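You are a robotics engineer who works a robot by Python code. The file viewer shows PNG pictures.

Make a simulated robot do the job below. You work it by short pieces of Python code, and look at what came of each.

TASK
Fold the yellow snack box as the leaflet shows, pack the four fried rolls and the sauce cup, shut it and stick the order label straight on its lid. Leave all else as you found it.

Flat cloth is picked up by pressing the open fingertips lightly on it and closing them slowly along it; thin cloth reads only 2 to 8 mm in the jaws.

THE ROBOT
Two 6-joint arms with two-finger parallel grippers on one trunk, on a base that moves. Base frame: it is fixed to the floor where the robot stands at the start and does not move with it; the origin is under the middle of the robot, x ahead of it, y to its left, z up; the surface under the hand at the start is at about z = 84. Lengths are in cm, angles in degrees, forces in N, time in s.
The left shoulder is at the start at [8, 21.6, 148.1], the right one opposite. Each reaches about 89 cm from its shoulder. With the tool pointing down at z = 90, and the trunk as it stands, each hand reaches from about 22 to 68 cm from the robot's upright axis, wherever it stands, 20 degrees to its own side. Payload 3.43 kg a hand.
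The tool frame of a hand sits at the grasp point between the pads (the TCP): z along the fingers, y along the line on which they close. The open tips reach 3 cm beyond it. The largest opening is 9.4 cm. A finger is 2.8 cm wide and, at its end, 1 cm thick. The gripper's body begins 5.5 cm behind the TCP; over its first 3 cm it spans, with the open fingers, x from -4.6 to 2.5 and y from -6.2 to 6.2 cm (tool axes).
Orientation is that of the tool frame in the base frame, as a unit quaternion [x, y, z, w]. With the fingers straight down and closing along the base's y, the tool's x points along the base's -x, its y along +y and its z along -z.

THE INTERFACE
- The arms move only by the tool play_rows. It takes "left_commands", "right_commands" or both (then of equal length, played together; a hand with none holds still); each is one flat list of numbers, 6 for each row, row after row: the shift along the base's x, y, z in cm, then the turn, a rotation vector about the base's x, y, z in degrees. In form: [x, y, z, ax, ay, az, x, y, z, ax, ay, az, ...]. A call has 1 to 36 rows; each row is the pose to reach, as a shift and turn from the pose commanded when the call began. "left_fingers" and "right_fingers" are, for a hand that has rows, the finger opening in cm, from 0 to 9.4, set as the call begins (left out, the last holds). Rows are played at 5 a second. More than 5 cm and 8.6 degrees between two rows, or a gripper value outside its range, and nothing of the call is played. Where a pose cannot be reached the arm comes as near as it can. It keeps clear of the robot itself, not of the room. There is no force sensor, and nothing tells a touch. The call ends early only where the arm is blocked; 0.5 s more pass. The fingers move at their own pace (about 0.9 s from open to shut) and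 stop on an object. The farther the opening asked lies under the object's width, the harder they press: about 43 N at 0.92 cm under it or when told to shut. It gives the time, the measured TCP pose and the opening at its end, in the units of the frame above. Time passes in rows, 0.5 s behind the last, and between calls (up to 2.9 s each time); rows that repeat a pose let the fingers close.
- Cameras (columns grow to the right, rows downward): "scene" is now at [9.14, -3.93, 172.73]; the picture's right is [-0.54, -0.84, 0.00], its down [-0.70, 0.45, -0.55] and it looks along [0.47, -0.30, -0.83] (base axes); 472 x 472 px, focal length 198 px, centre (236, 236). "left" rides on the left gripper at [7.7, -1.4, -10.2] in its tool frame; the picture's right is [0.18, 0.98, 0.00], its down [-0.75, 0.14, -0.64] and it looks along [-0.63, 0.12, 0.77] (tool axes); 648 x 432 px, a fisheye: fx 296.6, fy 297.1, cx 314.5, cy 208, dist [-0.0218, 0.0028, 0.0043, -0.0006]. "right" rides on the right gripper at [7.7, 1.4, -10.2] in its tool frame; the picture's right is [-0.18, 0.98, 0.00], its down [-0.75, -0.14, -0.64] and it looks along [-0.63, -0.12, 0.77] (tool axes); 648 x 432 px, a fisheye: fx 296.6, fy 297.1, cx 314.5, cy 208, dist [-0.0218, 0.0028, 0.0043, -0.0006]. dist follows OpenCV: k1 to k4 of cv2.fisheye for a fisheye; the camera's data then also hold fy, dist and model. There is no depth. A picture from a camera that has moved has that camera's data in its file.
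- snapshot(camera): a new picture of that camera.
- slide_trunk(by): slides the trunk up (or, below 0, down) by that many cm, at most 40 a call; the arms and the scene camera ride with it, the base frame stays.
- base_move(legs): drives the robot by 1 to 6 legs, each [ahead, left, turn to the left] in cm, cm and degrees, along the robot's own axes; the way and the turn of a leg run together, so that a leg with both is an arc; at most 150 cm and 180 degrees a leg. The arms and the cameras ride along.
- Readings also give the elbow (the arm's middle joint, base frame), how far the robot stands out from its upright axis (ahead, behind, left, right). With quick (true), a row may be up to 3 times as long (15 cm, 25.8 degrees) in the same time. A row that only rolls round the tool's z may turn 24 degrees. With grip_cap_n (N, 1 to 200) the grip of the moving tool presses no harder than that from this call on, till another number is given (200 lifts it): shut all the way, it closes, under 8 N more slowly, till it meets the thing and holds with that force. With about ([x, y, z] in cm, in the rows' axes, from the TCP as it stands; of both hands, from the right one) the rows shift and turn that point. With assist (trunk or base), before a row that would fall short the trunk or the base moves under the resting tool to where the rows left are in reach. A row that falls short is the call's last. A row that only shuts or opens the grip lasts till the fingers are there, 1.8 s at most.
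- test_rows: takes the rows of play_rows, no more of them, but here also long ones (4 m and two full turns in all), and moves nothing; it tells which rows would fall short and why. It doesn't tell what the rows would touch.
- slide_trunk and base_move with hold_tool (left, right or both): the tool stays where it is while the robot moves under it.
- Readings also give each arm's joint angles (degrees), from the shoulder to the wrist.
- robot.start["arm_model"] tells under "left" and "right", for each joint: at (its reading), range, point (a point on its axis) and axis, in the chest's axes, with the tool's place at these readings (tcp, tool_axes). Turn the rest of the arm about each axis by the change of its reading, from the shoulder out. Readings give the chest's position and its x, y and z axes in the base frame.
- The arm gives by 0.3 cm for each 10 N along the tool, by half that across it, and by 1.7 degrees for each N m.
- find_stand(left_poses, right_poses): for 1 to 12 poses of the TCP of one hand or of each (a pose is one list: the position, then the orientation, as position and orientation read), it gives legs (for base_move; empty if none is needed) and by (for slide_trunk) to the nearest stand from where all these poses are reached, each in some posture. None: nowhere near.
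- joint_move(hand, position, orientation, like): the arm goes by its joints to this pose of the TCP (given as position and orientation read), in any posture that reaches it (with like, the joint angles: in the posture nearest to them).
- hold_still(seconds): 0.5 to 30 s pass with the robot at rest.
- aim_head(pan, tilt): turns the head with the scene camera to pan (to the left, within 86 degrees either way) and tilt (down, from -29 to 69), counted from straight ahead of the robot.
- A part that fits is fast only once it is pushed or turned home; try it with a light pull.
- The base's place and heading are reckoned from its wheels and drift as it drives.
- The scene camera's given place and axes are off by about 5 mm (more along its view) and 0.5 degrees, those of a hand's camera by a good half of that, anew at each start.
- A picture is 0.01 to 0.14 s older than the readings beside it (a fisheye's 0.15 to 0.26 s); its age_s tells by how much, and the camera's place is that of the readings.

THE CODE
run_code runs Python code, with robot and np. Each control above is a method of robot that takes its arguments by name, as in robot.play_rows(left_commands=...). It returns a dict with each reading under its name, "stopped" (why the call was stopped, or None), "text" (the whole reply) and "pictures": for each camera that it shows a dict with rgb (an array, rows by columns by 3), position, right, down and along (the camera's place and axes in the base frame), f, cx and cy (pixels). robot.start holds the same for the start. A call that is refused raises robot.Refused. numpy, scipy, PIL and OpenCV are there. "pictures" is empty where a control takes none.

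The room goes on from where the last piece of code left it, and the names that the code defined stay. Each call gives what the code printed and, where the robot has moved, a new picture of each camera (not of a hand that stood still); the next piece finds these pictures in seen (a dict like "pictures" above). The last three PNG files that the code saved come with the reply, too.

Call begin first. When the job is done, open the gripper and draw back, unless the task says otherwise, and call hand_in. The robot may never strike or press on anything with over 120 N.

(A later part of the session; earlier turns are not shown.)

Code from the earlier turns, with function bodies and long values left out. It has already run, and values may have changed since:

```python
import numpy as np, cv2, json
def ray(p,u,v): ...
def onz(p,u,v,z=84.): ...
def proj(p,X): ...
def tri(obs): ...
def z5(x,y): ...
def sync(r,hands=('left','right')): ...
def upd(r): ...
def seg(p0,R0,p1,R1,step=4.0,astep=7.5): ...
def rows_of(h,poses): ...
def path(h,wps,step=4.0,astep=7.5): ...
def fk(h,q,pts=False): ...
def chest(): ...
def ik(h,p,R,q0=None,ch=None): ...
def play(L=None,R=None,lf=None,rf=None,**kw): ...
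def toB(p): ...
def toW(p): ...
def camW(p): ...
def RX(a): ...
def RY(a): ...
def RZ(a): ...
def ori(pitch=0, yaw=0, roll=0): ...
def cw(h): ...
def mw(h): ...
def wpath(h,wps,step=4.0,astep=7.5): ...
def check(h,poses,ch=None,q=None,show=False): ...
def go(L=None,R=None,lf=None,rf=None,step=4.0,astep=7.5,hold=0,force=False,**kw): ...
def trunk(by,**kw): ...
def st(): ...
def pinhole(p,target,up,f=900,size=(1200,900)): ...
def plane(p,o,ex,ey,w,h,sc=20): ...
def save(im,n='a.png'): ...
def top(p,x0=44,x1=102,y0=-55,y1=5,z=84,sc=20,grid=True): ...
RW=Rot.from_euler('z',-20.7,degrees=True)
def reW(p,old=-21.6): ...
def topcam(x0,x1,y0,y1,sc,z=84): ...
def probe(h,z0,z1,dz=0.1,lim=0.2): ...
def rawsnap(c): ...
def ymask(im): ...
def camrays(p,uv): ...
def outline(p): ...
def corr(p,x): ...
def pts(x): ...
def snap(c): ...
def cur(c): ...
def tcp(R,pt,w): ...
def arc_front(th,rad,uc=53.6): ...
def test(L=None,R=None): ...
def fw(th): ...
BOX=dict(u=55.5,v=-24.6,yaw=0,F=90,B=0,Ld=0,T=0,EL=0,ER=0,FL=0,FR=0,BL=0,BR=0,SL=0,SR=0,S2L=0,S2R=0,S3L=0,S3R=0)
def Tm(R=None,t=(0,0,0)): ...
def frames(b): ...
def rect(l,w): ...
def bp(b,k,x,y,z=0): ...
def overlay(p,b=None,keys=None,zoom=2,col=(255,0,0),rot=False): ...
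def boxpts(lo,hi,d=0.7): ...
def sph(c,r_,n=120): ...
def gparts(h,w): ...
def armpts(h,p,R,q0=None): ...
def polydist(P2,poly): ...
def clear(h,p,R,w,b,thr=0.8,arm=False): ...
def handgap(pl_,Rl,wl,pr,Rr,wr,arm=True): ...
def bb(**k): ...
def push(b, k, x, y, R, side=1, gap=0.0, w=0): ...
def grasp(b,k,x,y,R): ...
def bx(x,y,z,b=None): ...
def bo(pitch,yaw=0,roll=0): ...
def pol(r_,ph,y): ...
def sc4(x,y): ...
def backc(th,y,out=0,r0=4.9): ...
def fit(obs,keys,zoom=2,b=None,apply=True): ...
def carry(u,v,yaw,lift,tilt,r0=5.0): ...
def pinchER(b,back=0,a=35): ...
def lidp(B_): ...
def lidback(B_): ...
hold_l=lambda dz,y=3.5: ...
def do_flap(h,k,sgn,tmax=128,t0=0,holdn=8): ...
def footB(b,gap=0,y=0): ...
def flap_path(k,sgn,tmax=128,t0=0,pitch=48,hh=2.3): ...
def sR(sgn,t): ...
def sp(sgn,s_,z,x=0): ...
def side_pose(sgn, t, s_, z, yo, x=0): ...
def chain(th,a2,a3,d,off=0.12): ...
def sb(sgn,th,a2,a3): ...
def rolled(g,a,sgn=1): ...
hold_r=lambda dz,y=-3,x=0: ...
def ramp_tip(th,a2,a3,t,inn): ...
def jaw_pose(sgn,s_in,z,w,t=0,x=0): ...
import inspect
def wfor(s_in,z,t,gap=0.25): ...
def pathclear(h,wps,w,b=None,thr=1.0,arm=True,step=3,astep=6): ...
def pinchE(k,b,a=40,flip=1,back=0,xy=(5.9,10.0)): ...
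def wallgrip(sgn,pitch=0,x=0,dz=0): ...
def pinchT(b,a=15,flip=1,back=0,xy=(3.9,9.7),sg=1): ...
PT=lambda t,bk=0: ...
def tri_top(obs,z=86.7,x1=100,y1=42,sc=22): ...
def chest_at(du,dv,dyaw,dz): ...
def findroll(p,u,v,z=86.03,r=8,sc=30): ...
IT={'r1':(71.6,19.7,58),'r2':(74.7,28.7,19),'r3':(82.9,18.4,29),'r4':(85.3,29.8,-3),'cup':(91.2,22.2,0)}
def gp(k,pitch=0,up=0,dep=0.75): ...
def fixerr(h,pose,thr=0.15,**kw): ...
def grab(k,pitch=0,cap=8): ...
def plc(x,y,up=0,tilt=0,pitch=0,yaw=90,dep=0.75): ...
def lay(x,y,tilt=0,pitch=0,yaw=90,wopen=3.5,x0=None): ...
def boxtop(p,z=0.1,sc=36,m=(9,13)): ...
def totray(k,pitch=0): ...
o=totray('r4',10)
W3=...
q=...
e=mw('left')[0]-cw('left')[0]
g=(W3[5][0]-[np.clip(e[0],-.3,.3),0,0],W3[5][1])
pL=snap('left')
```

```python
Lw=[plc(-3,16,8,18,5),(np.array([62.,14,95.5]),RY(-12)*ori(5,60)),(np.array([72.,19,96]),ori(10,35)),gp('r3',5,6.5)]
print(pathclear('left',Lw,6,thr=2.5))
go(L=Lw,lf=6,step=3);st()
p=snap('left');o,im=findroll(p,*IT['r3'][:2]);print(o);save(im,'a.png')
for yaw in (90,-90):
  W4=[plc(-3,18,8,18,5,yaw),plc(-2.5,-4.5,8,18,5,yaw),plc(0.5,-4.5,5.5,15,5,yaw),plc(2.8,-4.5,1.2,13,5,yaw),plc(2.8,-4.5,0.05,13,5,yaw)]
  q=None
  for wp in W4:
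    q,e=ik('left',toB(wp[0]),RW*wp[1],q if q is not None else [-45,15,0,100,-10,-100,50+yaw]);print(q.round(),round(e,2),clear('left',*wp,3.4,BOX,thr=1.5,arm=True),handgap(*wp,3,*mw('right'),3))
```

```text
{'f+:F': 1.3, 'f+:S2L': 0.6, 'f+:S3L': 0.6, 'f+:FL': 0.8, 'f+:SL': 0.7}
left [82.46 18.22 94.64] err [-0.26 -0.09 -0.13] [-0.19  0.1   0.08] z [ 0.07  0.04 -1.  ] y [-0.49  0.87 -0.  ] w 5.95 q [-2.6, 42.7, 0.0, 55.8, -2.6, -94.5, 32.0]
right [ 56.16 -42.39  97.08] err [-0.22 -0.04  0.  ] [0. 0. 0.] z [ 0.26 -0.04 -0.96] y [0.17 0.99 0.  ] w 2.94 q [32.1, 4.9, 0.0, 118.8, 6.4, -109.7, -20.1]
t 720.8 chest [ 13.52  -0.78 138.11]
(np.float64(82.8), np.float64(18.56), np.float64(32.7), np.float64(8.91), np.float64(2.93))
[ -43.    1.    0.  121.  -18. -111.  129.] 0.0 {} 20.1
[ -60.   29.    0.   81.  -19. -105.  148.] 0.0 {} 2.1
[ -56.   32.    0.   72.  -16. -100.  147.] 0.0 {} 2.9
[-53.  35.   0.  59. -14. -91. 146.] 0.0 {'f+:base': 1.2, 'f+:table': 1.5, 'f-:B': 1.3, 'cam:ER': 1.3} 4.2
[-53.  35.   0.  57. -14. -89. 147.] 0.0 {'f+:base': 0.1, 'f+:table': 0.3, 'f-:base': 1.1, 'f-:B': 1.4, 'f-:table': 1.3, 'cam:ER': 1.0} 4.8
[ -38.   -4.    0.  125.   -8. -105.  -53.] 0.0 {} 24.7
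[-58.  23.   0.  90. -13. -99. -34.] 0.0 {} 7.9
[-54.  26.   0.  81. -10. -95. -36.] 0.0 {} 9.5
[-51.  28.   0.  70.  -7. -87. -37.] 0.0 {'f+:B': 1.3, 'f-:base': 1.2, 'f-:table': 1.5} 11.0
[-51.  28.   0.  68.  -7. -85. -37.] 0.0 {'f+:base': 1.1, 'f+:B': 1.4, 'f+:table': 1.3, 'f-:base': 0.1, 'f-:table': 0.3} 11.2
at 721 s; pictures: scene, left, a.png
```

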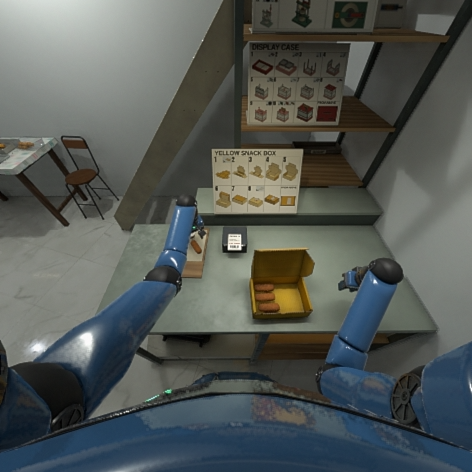

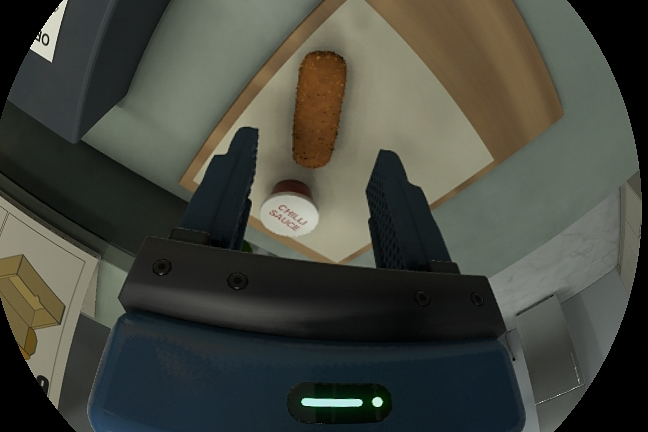

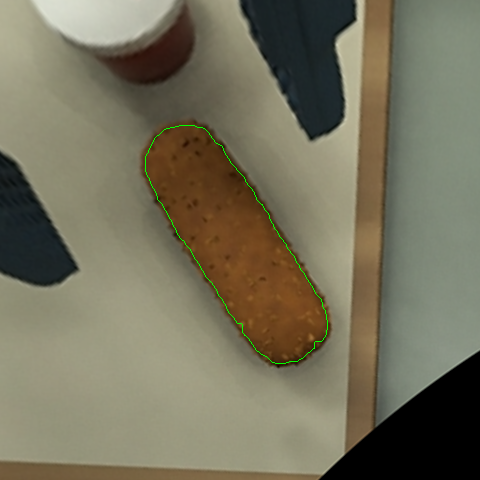

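```python
IT['r3']=o[:3];pCup1=p
grab('r3',5)
W4=[plc(-3,18,9,18,5,-90),plc(-2.5,-4.4,9,18,5,-90)]
Lw=[(np.array([72.,19,96]),ori(12,10)),(np.array([62.,13,96.5]),RY(-14)*ori(5,-40))]+W4
print(pathclear('left',Lw,3,thr=2.5))
go(L=Lw,step=2.5);st()
pL=snap('left');save(overlay(pL,zoom=2),'a.png');save(boxtop(pL,1.57+9),'b.png')
```

```text
left [83.06 18.31 88.13] err [ 0.16 -0.23 -0.14] [ 0.03  0.07 -0.17] z [ 0.07  0.05 -1.  ] y [-0.54  0.84  0.  ] w 5.04 q [-2.5, 45.6, 0.0, 38.6, -2.9, -80.2, 36.1]
right [ 56.34 -42.4   97.13] err [-0.04 -0.06  0.05] [0. 0. 0.] z [ 0.26 -0.04 -0.96] y [0.17 0.99 0.  ] w 2.94 q [32.1, 4.9, 0.0, 118.9, 6.4, -109.7, -20.1]
t 722.2 chest [ 13.61  -0.79 138.11]
left [82.92 18.3  88.17] err [ 0.03 -0.24 -0.1 ] [ 0.03  0.07 -0.17] z [ 0.07  0.05 -1.  ] y [-0.54  0.84  0.  ] w 2.95 q [-2.5, 45.5, 0.0, 38.7, -2.9, -80.3, 36.1]
right [ 56.33 -42.41  97.14] err [-0.05 -0.06  0.06] [0. 0. 0.] z [ 0.26 -0.04 -0.96] y [0.17 0.99 0.  ] w 2.94 q [32.1, 4.9, 0.0, 118.9, 6.4, -109.7, -20.1]
t 726.4 chest [ 13.59  -0.79 138.11]
left [82.89 18.55 94.24] err [-0.    0.   -0.03] [ 0.03  0.07 -0.17] z [ 0.07  0.05 -1.  ] y [-0.54  0.84  0.  ] w 2.95 q [-2.4, 43.6, 0.0, 53.4, -2.9, -93.0, 35.3]
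right [ 56.33 -42.42  97.13] err [-0.05 -0.07  0.05] [0. 0. 0.] z [ 0.26 -0.04 -0.96] y [0.17 0.99 0.  ] w 2.94 q [32.1, 4.9, 0.0, 118.9, 6.4, -109.7, -20.1]
t 728.1 chest [ 13.59  -0.8  138.11]
{'f-:SL': 2.1, 'f-:S2L': 2.1, 'f-:S3L': 2.1, 'f-:FL': 2.3}
NOTE left hand out of reach, approached as far as the arm can row 28 (row 28: the arm would meet the robot's body; short by 1.7 cm and 0.0 degrees)
STOPPED None
Traceback (most recent call last):
  File "code143", line 6, in <module>
    go(L=Lw,step=2.5);st()
    ~~^^^^^^^^^^^^^^^
  File "code7", line 29, in go
    return play(a,b,lf,rf,**kw)
  File "code5", line 21, in play
    raise RuntimeError('stopped: '+r['text'][:400])
RuntimeError: stopped: time: 734.3
left_position: [42.67, -37.84, 96.39]
left_orientation: [0.803, 0.573, 0.058, 0.154]
left_grip_width: 2.95
left_joint angles: [-57.0, 21.2, 0.0, 94.1, -13.4, -101.3, -34.8]
left_elbow: [30.88, -4.87, 105.61]
left hand out of reach, approached as far as the arm can: row 28 (row 28: the arm would meet the robot's body; short by 1.7 cm and 0.0 degrees)
right_position: [37.69, -59.55, 97.1
at 734 s; pictures: scene, left
```

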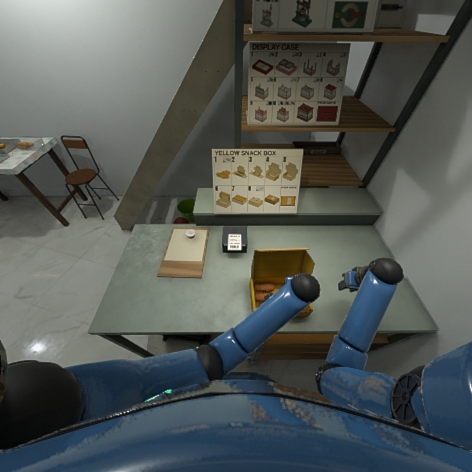

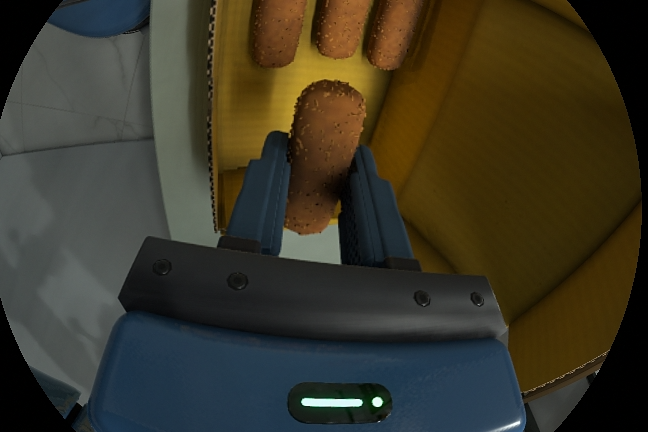

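```python
st()
pL=snap('left');save(overlay(pL,zoom=2),'a.png')
pm,Rm=mw('left');zc=(pm+Rm.apply([0,0,2.25]))
save(boxtop(pL,zc[2]-84.15),'b.png')
M=np.linalg.inv(frames(BOX)['base']);print((M@np.r_[zc,1]).round(2))
```

```text
left [ 53.29 -20.31  96.39] err [0. 0. 0.] [0. 0. 0.] z [ 0.32 -0.07 -0.95] y [0.95 0.04 0.31] w 2.95 q [-57.0, 21.2, 0.0, 94.1, -13.4, -101.3, -34.8]
right [ 56.31 -42.38  97.15] err [-0.07 -0.04  0.07] [0. 0. 0.] z [ 0.26 -0.04 -0.96] y [0.17 0.99 0.  ] w 2.94 q [32.1, 4.9, 0.0, 118.9, 6.4, -109.7, -20.1]
t 734.3 chest [ 13.57  -0.75 138.11]
[-2.58 -2.71 10.11  1.  ]
at 734 s; pictures: a.png, b.png
```

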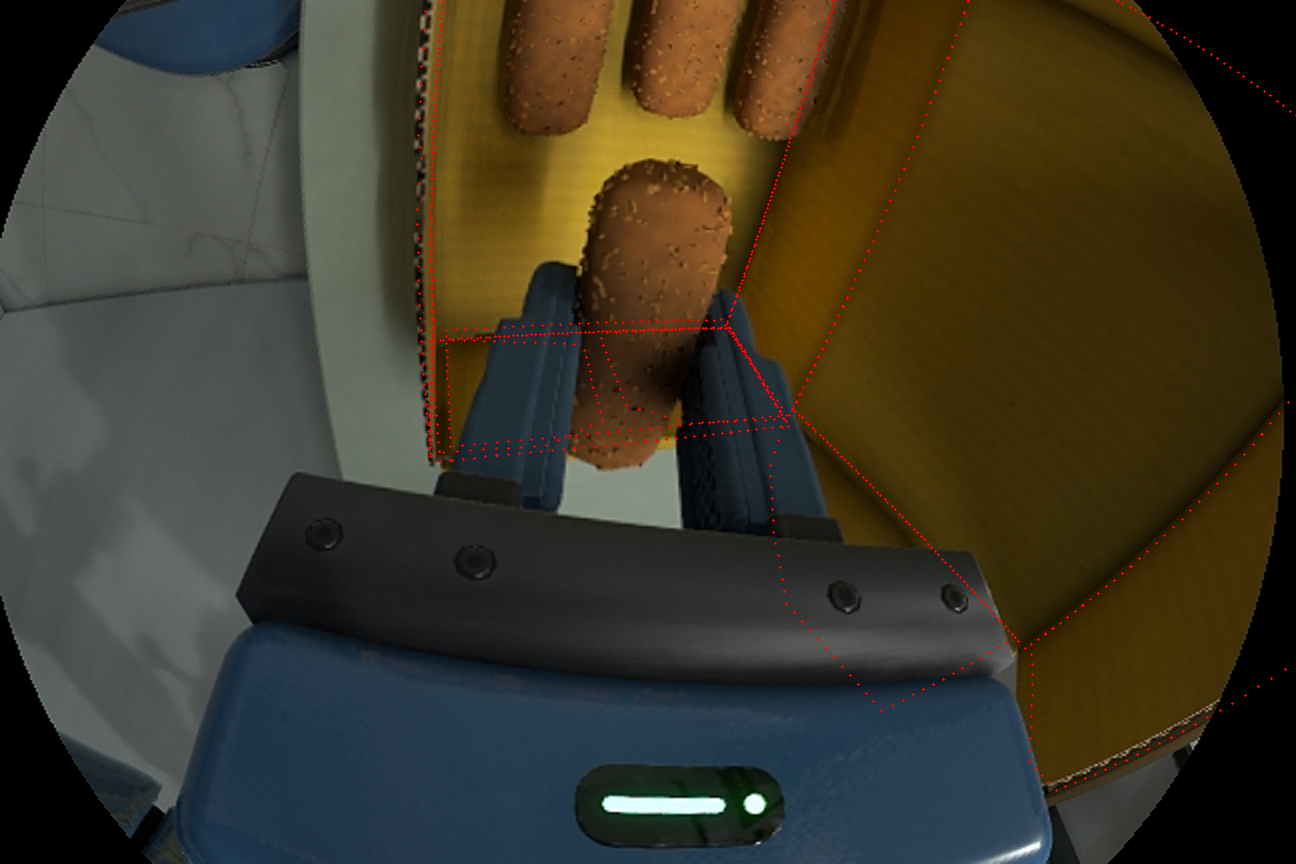

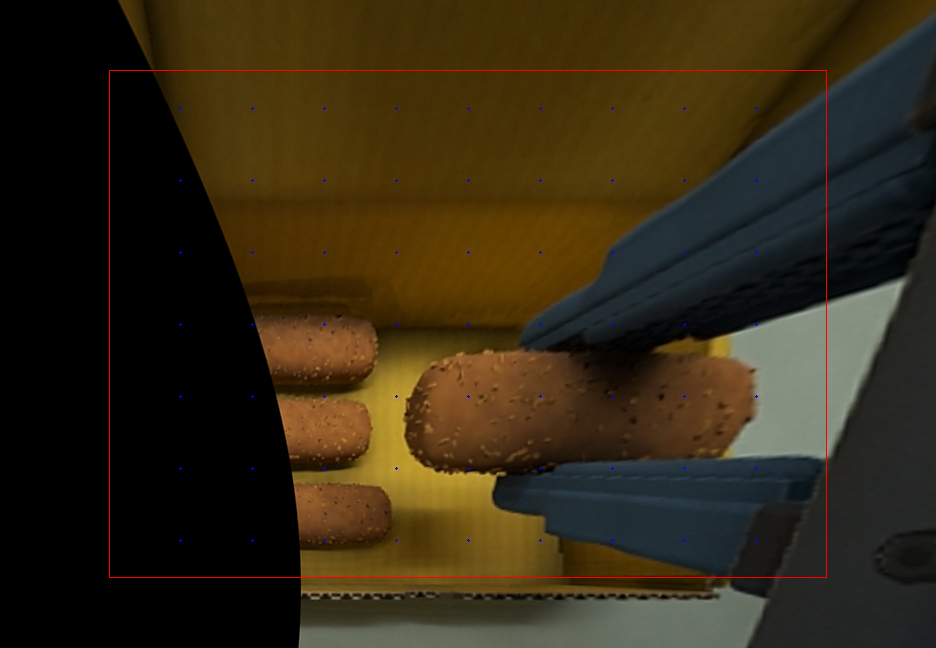

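```python
W4=[plc(0.5,-3.6,6.5,15,5,-90),plc(2.8,-4.25,3.5,13,5,-90),plc(2.8,-4.25,1.2,13,5,-90)]
test(L=W4);print(pathclear('left',W4,3,thr=1.2))
go(L=W4,step=1.2,hold=1);st()
g=fixerr('left',plc(2.8,-4.45,0.1,13,5,-90))
go(L=[g],step=0.5,hold=1);st()
go(L=[g],lf=3.7,hold=4)
zt=g[1].apply([0,0,1])
go(L=[(g[0]-1.5*zt,g[1]),(g[0]-4*zt,g[1]),plc(-1,0,9.5,16,5,-90)],step=1.2)
pL=snap('left');save(boxtop(pL,1.57),'b.png');save(overlay(snap('scene'),zoom=4)[700:1700,500:1600],'c.png')
```

```text
every row is in reach
{}
left [ 58.97 -21.99  89.46] err [ 0.04 -0.36  0.36] [ 0.18  0.45 -0.2 ] z [ 0.22 -0.08 -0.97] y [0.98 0.04 0.22] w 2.95 q [-50.9, 28.5, 0.0, 70.7, -7.3, -87.9, -37.2]
right [ 56.31 -42.42  97.14] err [-0.07 -0.08  0.06] [0. 0. 0.] z [ 0.26 -0.04 -0.96] y [0.17 0.99 0.  ] w 2.94 q [32.1, 4.9, 0.0, 118.9, 6.4, -109.7, -20.1]
t 737.0 chest [ 13.57  -0.81 138.11]
left [ 59.02 -21.78  88.33] err [ 0.12 -0.31  0.33] [ 0.18  0.45 -0.2 ] z [ 0.22 -0.08 -0.97] y [0.98 0.04 0.22] w 2.95 q [-50.8, 28.2, 0.0, 69.1, -7.2, -86.0, -37.1]
right [ 56.31 -42.42  97.13] err [-0.07 -0.08  0.05] [0. 0. 0.] z [ 0.26 -0.04 -0.96] y [0.17 0.99 0.  ] w 2.94 q [32.1, 4.9, 0.0, 118.9, 6.4, -109.7, -20.1]
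t 737.8 chest [ 13.57  -0.81 138.11]
at 743 s; pictures: scene, left, b.png, c.png
```

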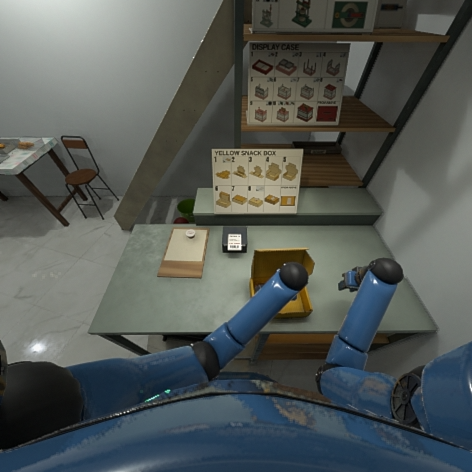

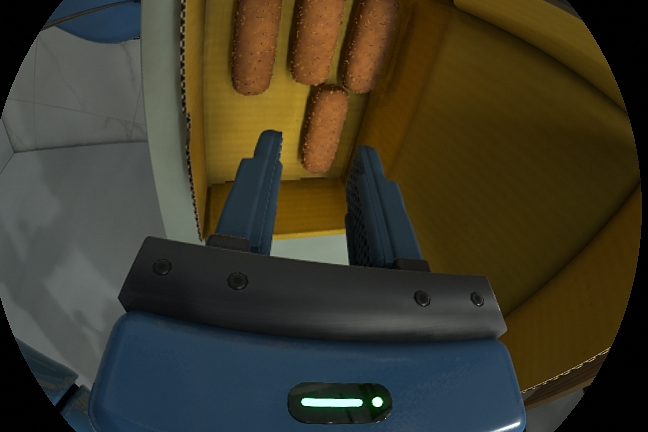

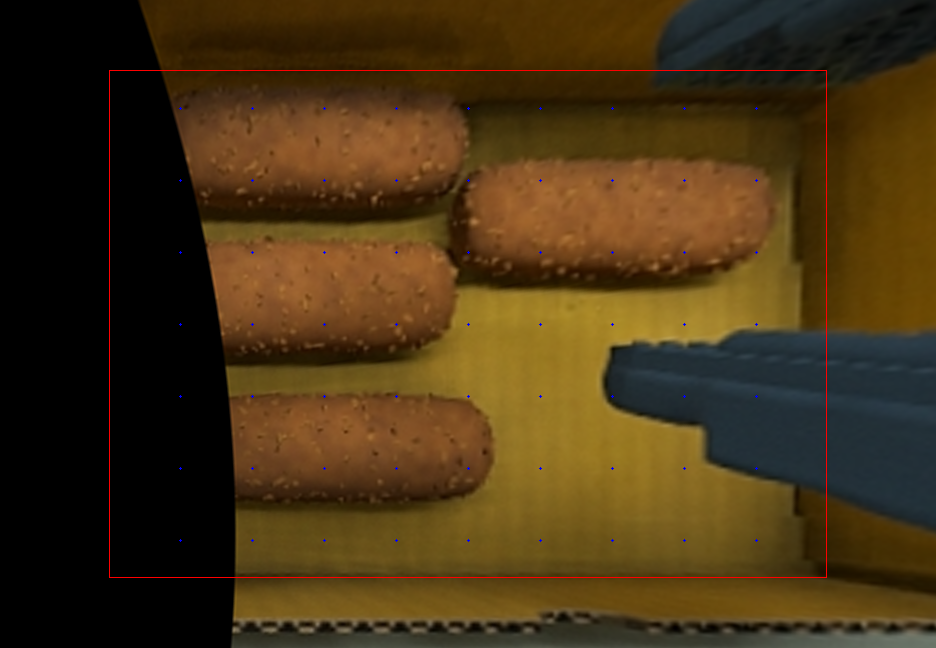

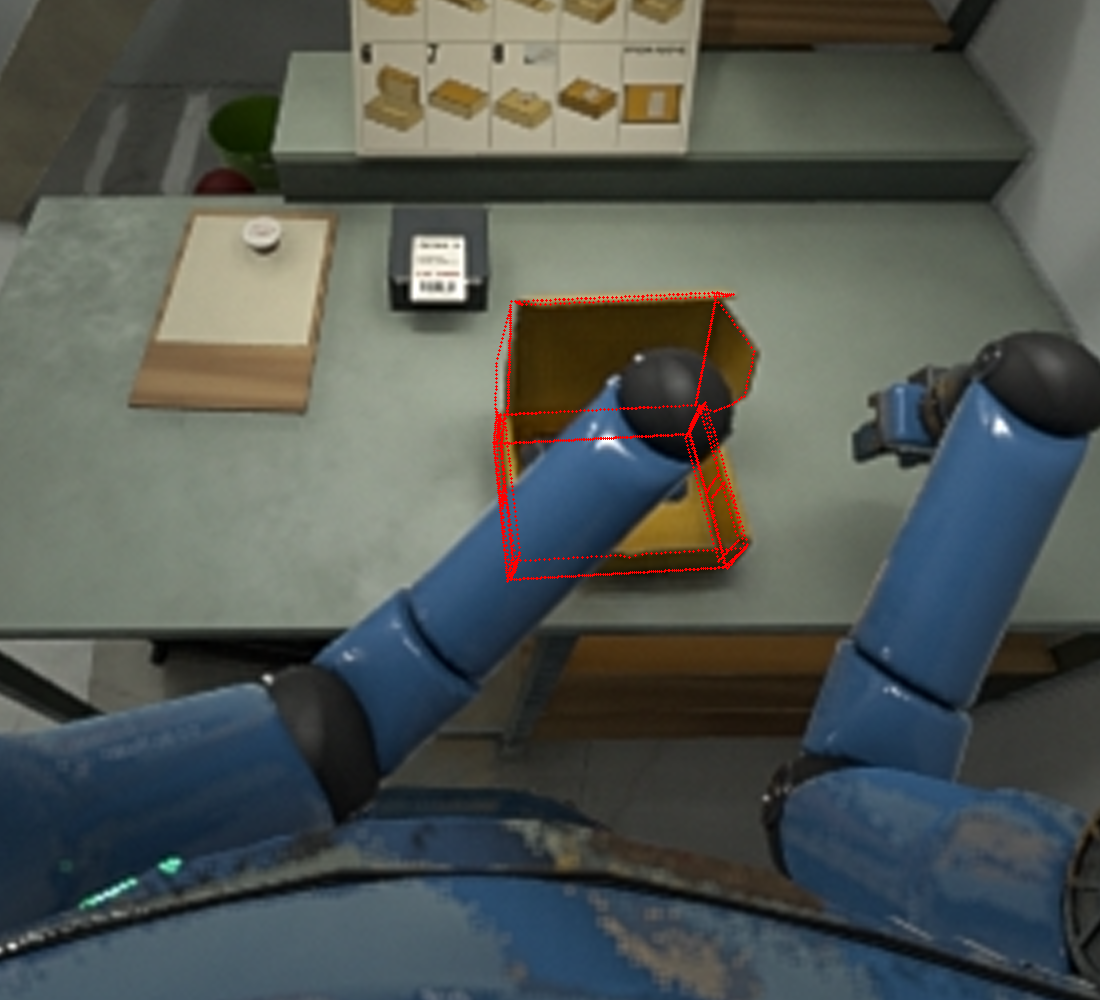

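```python
def gc(pitch=25,up=0,back=0):
    u,v,z=CUP;R_=ori(pitch,0);return (tcp(R_,[0,0,1.7+back],np.array([u,v,z]))+[0,0,up],R_)
CUP=[91.2,22.2,87.0]
for pt in (20,25,30):
    g=gc(pt);print(pt,ik('left',toB(g[0]),RW*g[1],[0,50,0,40,0,-60,0]))
Lw=[plc(-3,18,9,18,5,-90),(np.array([62.,13,96.5]),RY(-14)*ori(5,-40)),(np.array([76.,21,97]),ori(20,0)),gc(25,2.5,3.5)]
print(pathclear('left',Lw,3.7,thr=2))
go(L=Lw[:2],step=3);go(L=Lw[2:],lf=7.5,step=3);st()
pCup2=snap('left')
save(np.hstack([top(pp,85,97,16,28,z=87.3,sc=45) for pp in (pCup1,pCup2)]),'a.png')
```

```text
20 (array([  2.07,  57.91,   0.  ,  12.56,   0.61, -49.89,  -1.69]), np.float64(0.36357602880063333))
25 (array([  2.11,  48.54,   0.  ,  30.28,   0.75, -53.83,  -1.74]), np.float64(1.3589519939817785e-13))
30 (array([  2.16,  42.77,   0.  ,  39.73,   0.93, -52.51,  -1.84]), np.float64(3.859841715414685e-09))
{}
left [89.23 22.03 94.79] err [ 0.23 -0.17  0.58] [-0.32  0.15 -0.38] z [ 0.42 -0.01 -0.91] y [ 0.01  1.   -0.01] w 7.53 q [2.0, 41.3, 0.0, 55.4, 1.0, -71.9, -1.8]
right [ 56.37 -42.4   97.11] err [-0.01 -0.06  0.03] [0. 0. 0.] z [ 0.26 -0.04 -0.96] y [0.17 0.99 0.  ] w 2.94 q [32.1, 4.9, 0.0, 118.9, 6.4, -109.7, -20.1]
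t 749.4 chest [ 13.6   -0.77 138.19]
at 749 s; pictures: scene, left, a.png
```

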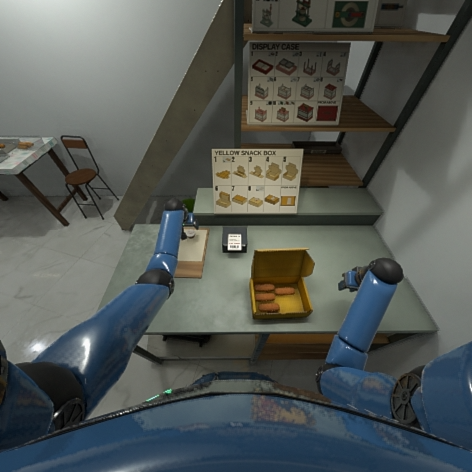

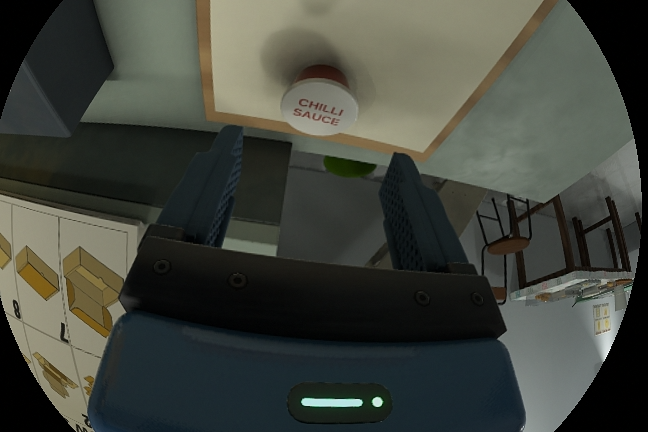

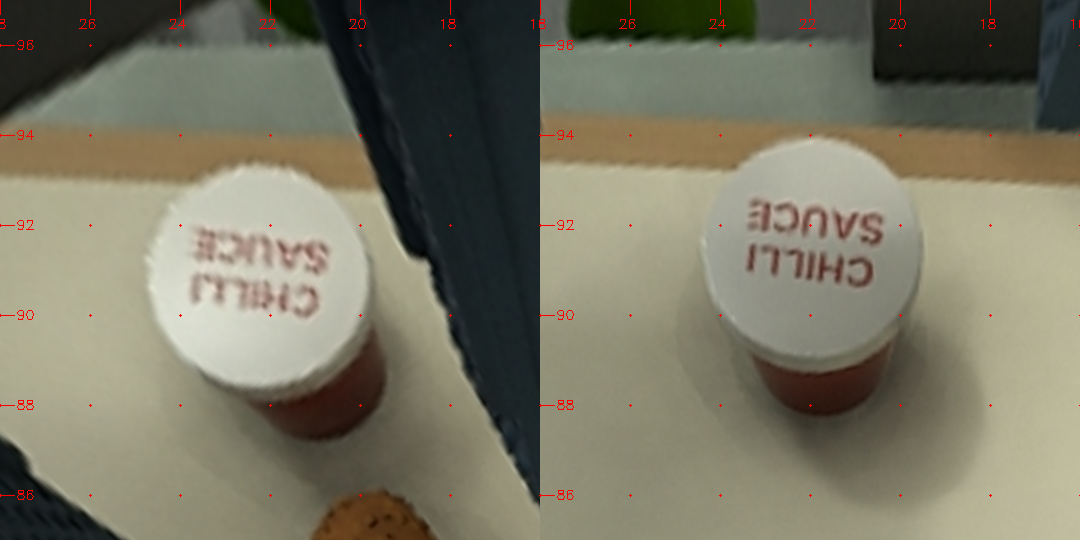

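```python
r=robot.hold_still(seconds=0.6);upd(r);st()
pCup2=snap('left')
save(np.hstack([top(pp,85,97,16,28,z=87.4,sc=45) for pp in (pCup1,pCup2)]),'a.png')
print(pCup1['position'],pCup2['position'])
```

```text
left [89.19 22.02 94.79] err [ 0.18 -0.18  0.58] [-0.21  0.17 -0.35] z [ 0.42 -0.01 -0.91] y [ 0.01  1.   -0.  ] w 7.53 q [2.0, 41.2, 0.0, 55.5, 1.0, -71.8, -1.8]
right [ 56.34 -42.41  97.13] err [-0.04 -0.07  0.05] [0. 0. 0.] z [ 0.26 -0.04 -0.96] y [0.17 0.99 0.  ] w 2.94 q [32.1, 4.9, 0.0, 118.8, 6.4, -109.7, -20.1]
t 750.0 chest [ 13.56  -0.78 138.2 ]
[ 75.65  12.99 103.92] [ 77.88  20.78 100.53]
at 750 s; pictures: scene, a.png
```

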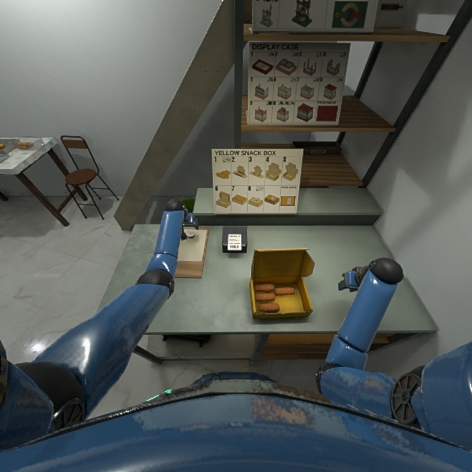

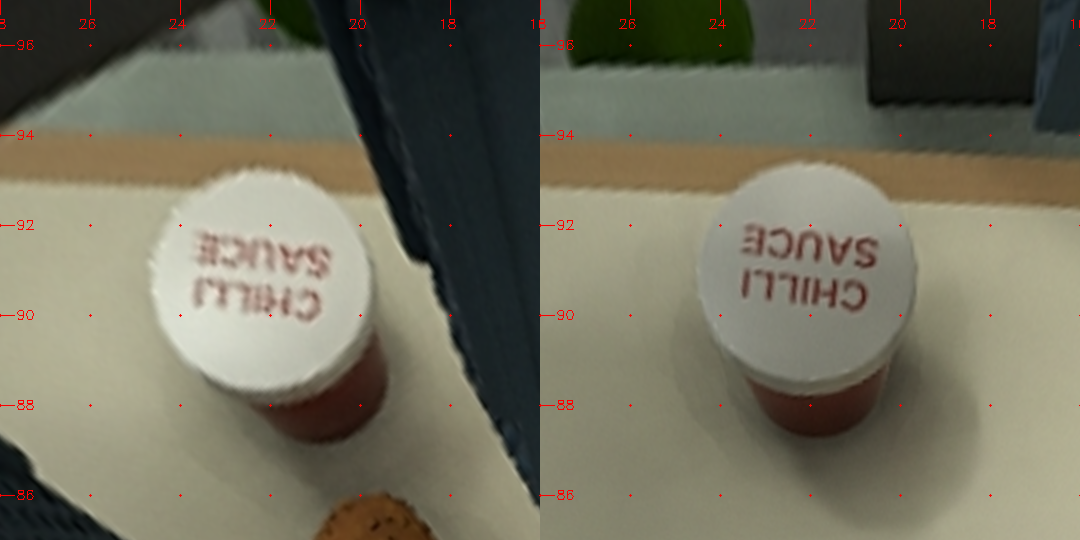

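```python
sync(r,['left']);CUP=[91.0,22.1,87.2]
go(L=[gc(25,0,1.5),gc(25)],step=1.0,hold=2);st()
g=fixerr('left',gc(25))
go(L=[g],lf=0,hold=12,grip_cap_n=6);st()
go(L=[(g[0]+[0,0,1.5],g[1]),(g[0]+[-2,0,6],g[1])],step=1.0,hold=2);st()
p=snap('left');save(cv2.resize(p['rgb'],None,fx=2,fy=2,interpolation=cv2.INTER_CUBIC),'a.png')
def pc(x,y,up=0,yaw=-90):
    R_=bo(25,yaw);return (tcp(R_,[0,0,1.7],bx(x,y,0.1+2.6+up)),R_)
W5=[pc(-2.5,16,8.3,-70),pc(-2.6,-3,8.3),pc(-2.7,-4.9,5),pc(-2.7,-4.9,0)]
for wp in W5: print(ik('left',toB(wp[0]),RW*wp[1],[-45,15,0,100,-10,-100,-40]),clear('left',*wp,5.6,BOX,thr=1.5,arm=True))
test(L=[(np.array([70.,18,96]),ori(25,-20))]+W5)
```

```text
left [89.98 22.19 88.45] err [-0.31  0.09 -0.29] [-0.17  0.2   0.02] z [ 0.42 -0.   -0.91] y [-0.  1. -0.] w 7.53 q [2.1, 46.5, 0.0, 34.2, 0.9, -55.9, -1.7]
right [ 56.32 -42.41  97.14] err [-0.06 -0.07  0.06] [0. 0. 0.] z [ 0.26 -0.04 -0.96] y [0.17 0.99 0.  ] w 2.94 q [32.1, 4.9, 0.0, 118.9, 6.4, -109.7, -20.1]
t 751.9 chest [ 13.53  -0.76 138.16]
left [90.4  21.89 88.35] err [-0.19 -0.13 -0.39] [-0.16 -0.02  0.14] z [ 0.42 -0.   -0.91] y [-0.  1. -0.] w 4.73 q [1.9, 47.9, 0.0, 31.3, 0.8, -54.3, -1.5]
right [ 56.32 -42.41  97.14] err [-0.06 -0.07  0.06] [0. 0. 0.] z [ 0.26 -0.04 -0.96] y [0.17 0.99 0.  ] w 2.94 q [32.1, 4.9, 0.0, 118.9, 6.4, -109.7, -20.1]
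t 755.0 chest [ 13.53  -0.76 138.16]
left [88.41 22.04 94.33] err [-0.18  0.03 -0.41] [-0.16 -0.02  0.14] z [ 0.42 -0.   -0.91] y [-0.  1. -0.] w 0.03 q [2.0, 39.5, 0.0, 58.0, 0.7, -72.4, -1.3]
right [ 56.32 -42.41  97.14] err [-0.06 -0.07  0.06] [0. 0. 0.] z [ 0.26 -0.04 -0.96] y [0.17 0.99 0.  ] w 2.94 q [32.1, 4.9, 0.0, 118.9, 6.4, -109.7, -20.1]
t 757.7 chest [ 13.53  -0.76 138.16]
(array([ -25.64,   -2.35,    0.  ,  123.89,   16.55, -101.74,  -35.08]), np.float64(2.1580216337492455e-12)) {}
(array([-44.57,  18.43,   0.  ,  97.01,  16.65, -96.17, -37.75]), np.float64(3.428464644384271e-07)) {}
(array([-46.24,  19.1 ,   0.  ,  89.87,  16.  , -89.53, -38.09]), np.float64(8.600181746607213e-07)) {'f-:F': 0.9}
(array([-46.24,  17.95,   0.  ,  82.51,  16.19, -81.35, -40.45]), np.float64(2.7716286673188473e-12)) {'f+:base': 0.8, 'f+:table': 1.1, 'f-:base': 0.8, 'f-:F': 0.5, 'f-:table': 1.1, 'body:F': 1.4}
every row is in reach
at 758 s; pictures: scene, left, a.png
```

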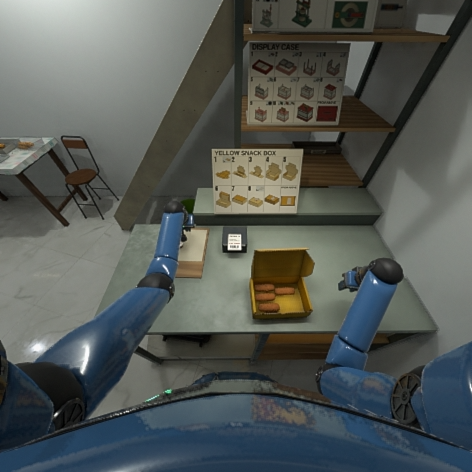

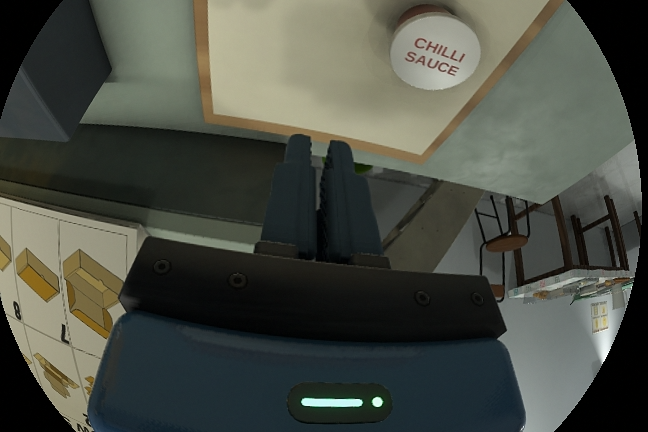

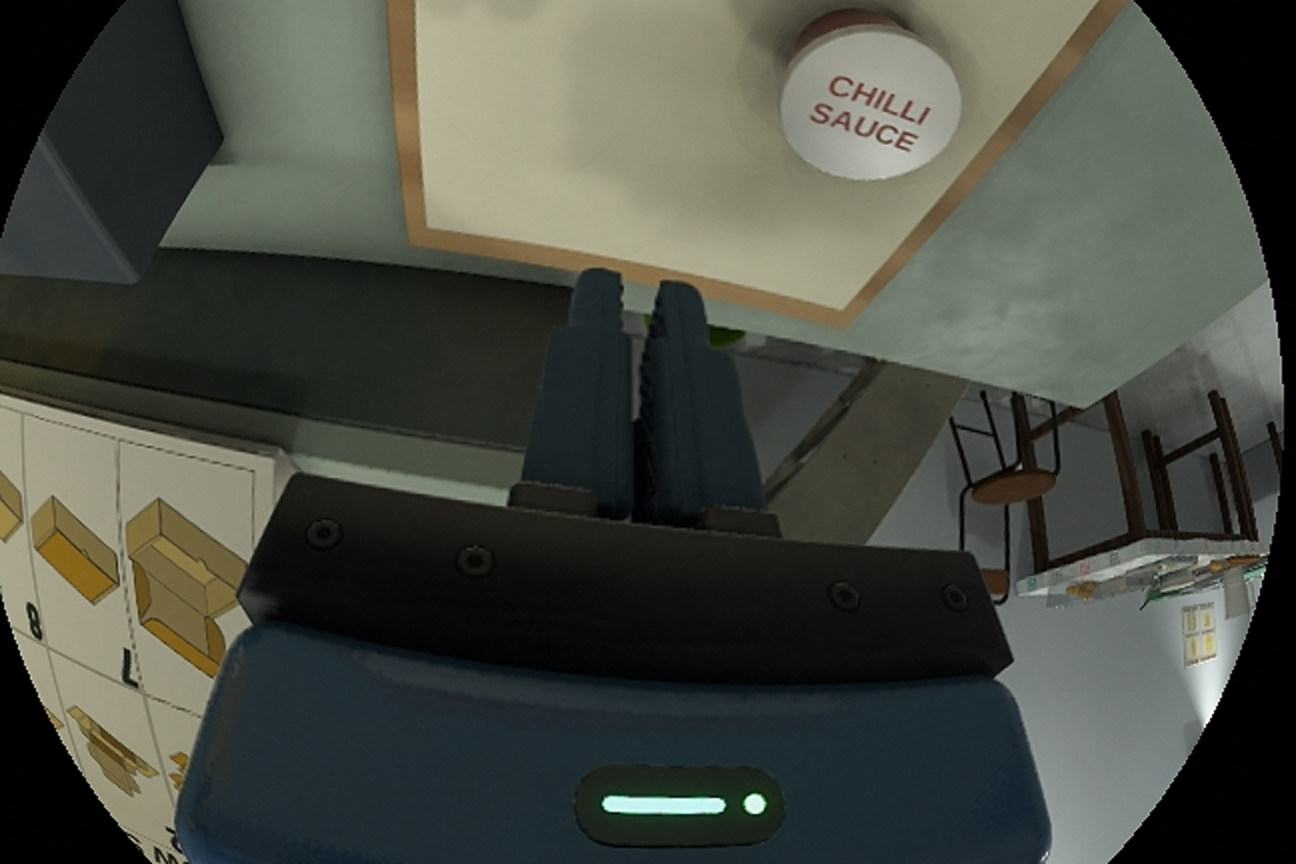

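```python
pCup3=snap('left')
go(L=[(np.array([84.,25.5,95.5]),ori(10,0))],lf=7.5,step=2,hold=3,grip_cap_n=30);st()
pCup4=snap('left')
save(np.hstack([top(pp,80,94,19,33,z=87.4,sc=45) for pp in (pCup3,pCup4)]),'a.png')
save(pinhole(pCup4,np.array([86.5,26,86.5]),fov=30,size=700) if 'fov' in inspect.signature(pinhole).parameters else pCup4['rgb'],'b.png');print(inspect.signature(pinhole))
```

```text
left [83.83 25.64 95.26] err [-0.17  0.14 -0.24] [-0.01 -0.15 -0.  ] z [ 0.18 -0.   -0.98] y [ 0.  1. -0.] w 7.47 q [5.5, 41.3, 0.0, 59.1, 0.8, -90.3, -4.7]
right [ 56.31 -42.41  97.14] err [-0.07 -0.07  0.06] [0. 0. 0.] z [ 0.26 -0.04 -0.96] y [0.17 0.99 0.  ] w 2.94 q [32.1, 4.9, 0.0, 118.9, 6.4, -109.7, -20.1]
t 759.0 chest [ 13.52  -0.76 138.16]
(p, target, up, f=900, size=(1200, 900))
at 759 s; pictures: scene, left, a.png, b.png
```

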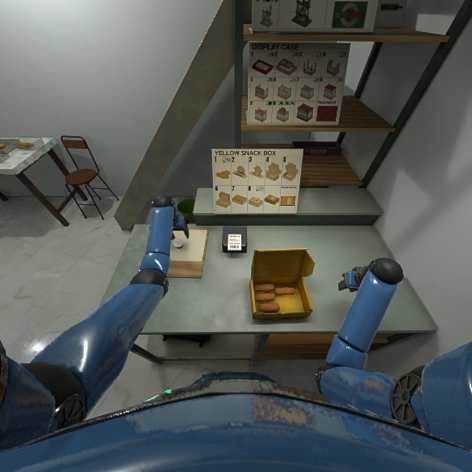

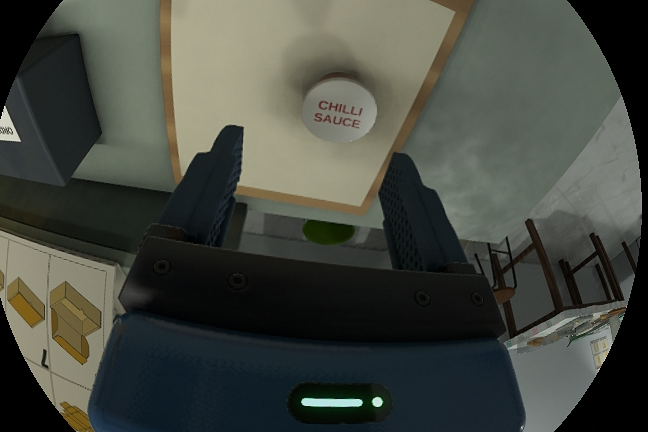

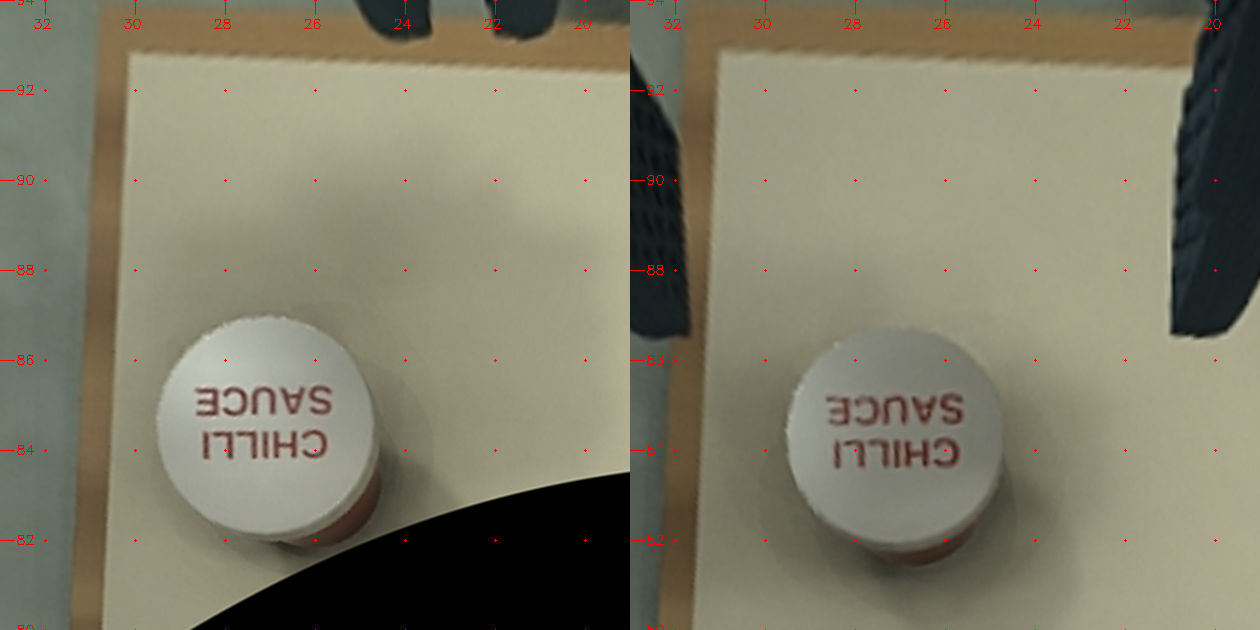

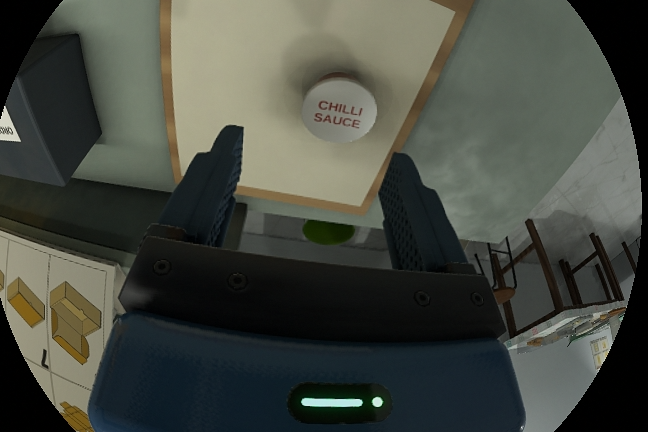

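```python
CUP=[84.4,27.1,87.2]
def gc(pitch=10,up=0,back=0):
    u,v,z=CUP;R_=ori(pitch,0);return (tcp(R_,[0,0,1.4+back],np.array([u,v,z]))+[0,0,up],R_)
go(L=[gc(8,0,3.5),gc(8,0.2)],lf=6.5,step=1.2,hold=3);st()
e=mw('left')[0]-gc(8)[0];g=(cw('left')[0]-e,gc(8)[1])
go(L=[g],hold=2);st()
ims=[snap('left')['rgb']]
go(L=[g],lf=0,hold=8,grip_cap_n=12);st();ims.append(snap('left')['rgb'])
go(L=[(g[0]+[0,0,0.6],g[1])],step=0.3,hold=2);st();ims.append(snap('left')['rgb'])
r=robot.hold_still(seconds=3);upd(r);st();ims.append(snap('left')['rgb'])
cr=[cv2.resize(i[60:290,190:450],None,fx=2.4,fy=2.4,interpolation=cv2.INTER_CUBIC) for i in ims]
save(np.vstack([np.hstack(cr[:2]),np.hstack(cr[2:])]),'a.png')
```

```text
left [84.17 27.12 88.49] err [-0.04  0.02 -0.3 ] [-0.03 -0.17  0.02] z [ 0.14 -0.   -0.99] y [-0.  1. -0.] w 6.48 q [6.9, 45.9, 0.0, 38.5, 0.9, -76.3, -6.4]
right [ 56.31 -42.41  97.14] err [-0.07 -0.07  0.06] [0. 0. 0.] z [ 0.26 -0.04 -0.96] y [0.17 0.99 0.  ] w 2.94 q [32.1, 4.9, 0.0, 118.9, 6.4, -109.7, -20.1]
t 761.1 chest [ 13.51  -0.76 138.16]
left [84.32 27.16 88.62] err [ 0.08  0.08 -0.26] [-0.03 -0.17  0.02] z [ 0.14 -0.   -0.99] y [-0.  1. -0.] w 6.48 q [6.9, 45.9, 0.0, 38.7, 0.9, -76.4, -6.4]
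right [ 56.32 -42.41  97.14] err [-0.06 -0.07  0.06] [0. 0. 0.] z [ 0.26 -0.04 -0.96] y [0.17 0.99 0.  ] w 2.94 q [32.1, 4.9, 0.0, 118.9, 6.4, -109.7, -20.1]
t 761.8 chest [ 13.53  -0.76 138.16]
left [84.31 27.14 88.65] err [ 0.06  0.06 -0.23] [ 0.07 -0.03  0.02] z [ 0.14  0.   -0.99] y [-0.  1.  0.] w 4.78 q [6.8, 45.8, 0.0, 38.9, 0.9, -76.6, -6.4]
right [ 56.32 -42.41  97.14] err [-0.06 -0.07  0.06] [0. 0. 0.] z [ 0.26 -0.04 -0.96] y [0.17 0.99 0.  ] w 2.94 q [32.1, 4.9, 0.0, 118.9, 6.4, -109.7, -20.1]
t 765.2 chest [ 13.54  -0.75 138.16]
left [84.33 27.26 89.24] err [ 0.09  0.18 -0.24] [ 0.07 -0.03  0.02] z [ 0.14  0.   -0.99] y [-0.  1.  0.] w 4.78 q [6.8, 45.5, 0.0, 40.6, 0.9, -78.0, -6.3]
right [ 56.32 -42.41  97.14] err [-0.06 -0.07  0.06] [0. 0. 0.] z [ 0.26 -0.04 -0.96] y [0.17 0.99 0.  ] w 2.94 q [32.1, 4.9, 0.0, 118.9, 6.4, -109.7, -20.1]
t 766.1 chest [ 13.53  -0.76 138.16]
left [84.34 27.26 89.24] err [ 0.09  0.18 -0.24] [ 0.07 -0.03  0.02] z [ 0.14  0.   -0.99] y [-0.  1.  0.] w 4.78 q [6.8, 45.5, 0.0, 40.6, 0.9, -78.0, -6.3]
right [ 56.32 -42.41  97.14] err [-0.06 -0.07  0.06] [0. 0. 0.] z [ 0.26 -0.04 -0.96] y [0.17 0.99 0.  ] w 2.94 q [32.1, 4.9, 0.0, 118.9, 6.4, -109.7, -20.1]
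t 769.1 chest [ 13.54  -0.75 138.16]
at 769 s; pictures: scene, left, a.png
```

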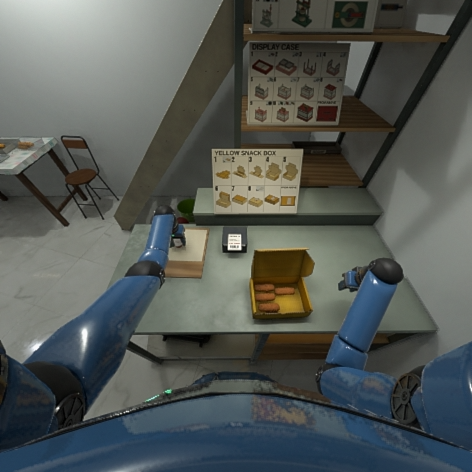

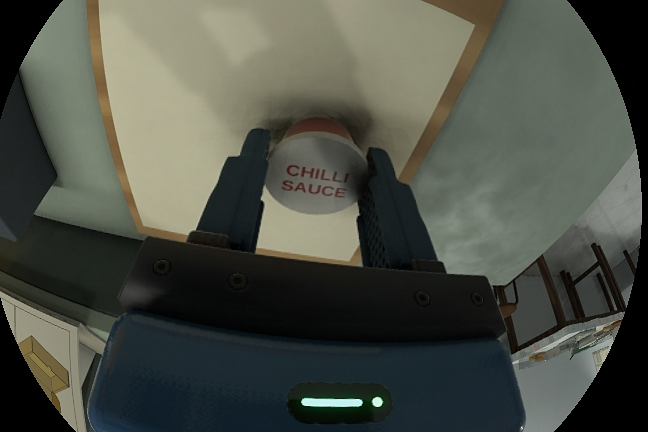

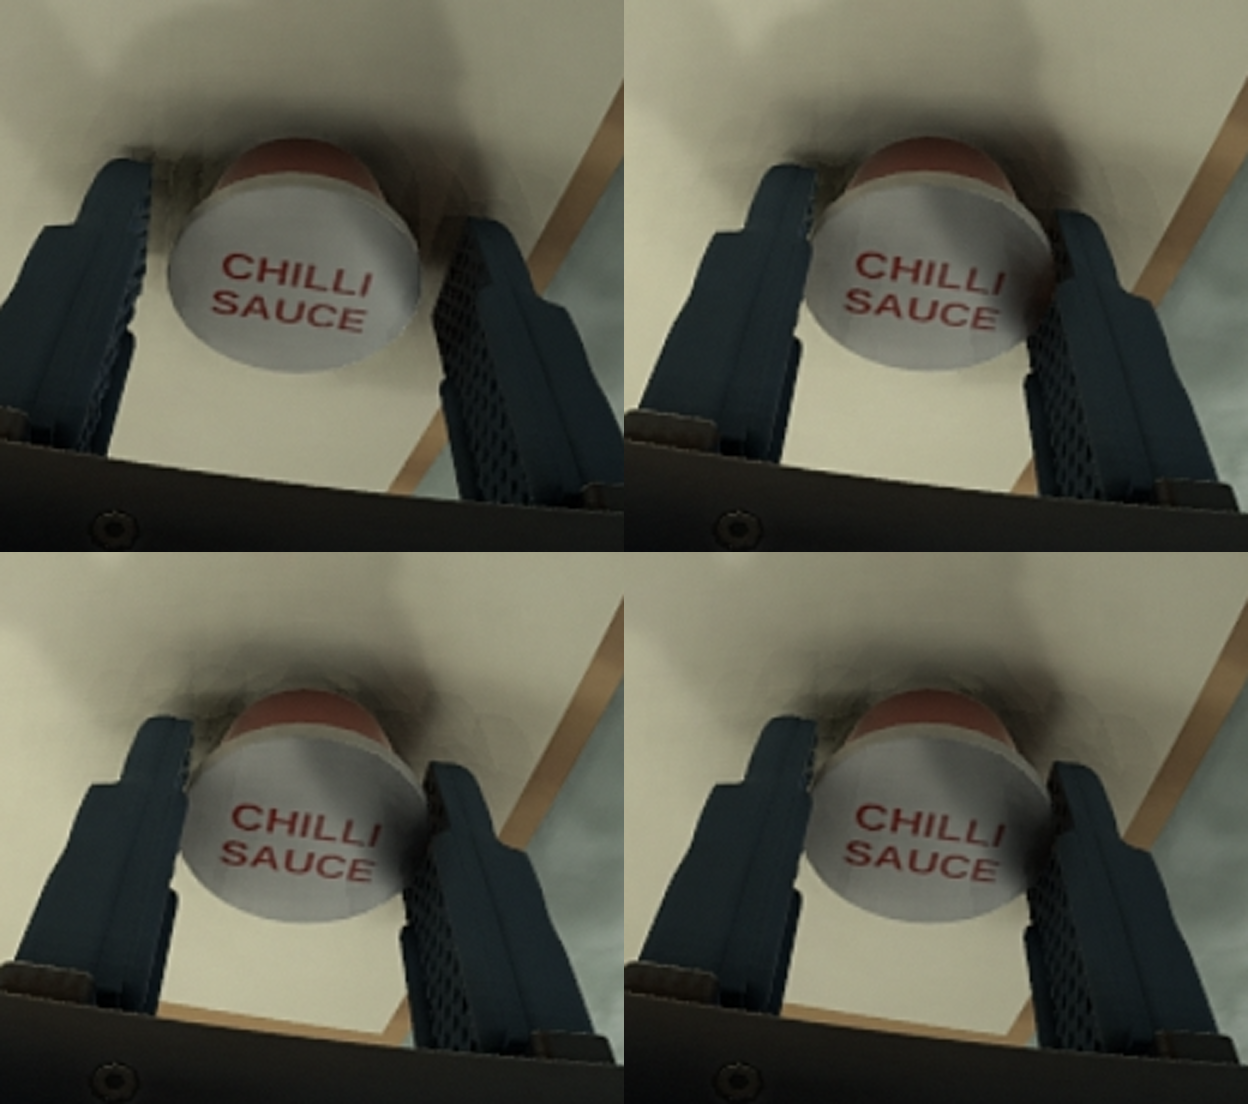

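```python
pm,Rm=mw('left');cuph=Rm.inv().apply(np.array([84.4,27.2,87.2+0.59])-pm);print(cuph)
def pc(x,y,up=0,yaw=-55):
    R_=bo(8,yaw);return (tcp(R_,cuph,bx(x,y,0.1+2.6+up)),R_)
W5=[(np.array([80.,25,91]),ori(8,0)),(np.array([68.,17,91]),ori(8,-10)),pc(0,25,5,-25),pc(-2,17,8,-40),pc(-2.6,8,8,-50),pc(-2.7,-4.9,7.5),pc(-2.7,-4.9,4),pc(-2.7,-4.9,0)]
q=None
for wp in W5:
    q,e=ik('left',toB(wp[0]),RW*wp[1],q);print(q.round(),round(e,2),clear('left',*wp,5.6,BOX,thr=1.5,arm=True))
test(L=W5)
```

```text
[ 0.14 -0.06  1.44]
[  5.  35.   0.  64.   1. -90.  -4.] 0.0 {}
[  -4.   14.    0.   96.    1. -102.   -6.] 0.0 {}
[ -21.   -0.    0.  118.    0. -110.   -1.] 0.0 {}
[ -33.    5.    0.  118.    1. -115.   -4.] 0.0 {}
[ -43.   13.    0.  107.    1. -112.   -4.] 0.0 {}
[ -53.   28.    0.   84.   -0. -104.    1.] 0.0 {}
[-53.  27.   0.  79.  -0. -98.   1.] 0.0 {'f-:F': 1.0, 'f-:S3R': 1.5}
[-53.  26.   0.  73.  -0. -91.   1.] 0.0 {'f+:base': 0.9, 'f+:table': 1.1, 'f-:base': 0.9, 'f-:F': 0.4, 'f-:S3R': 1.5, 'f-:table': 1.1}
every row is in reach
at 769 s; pictures: scene
```

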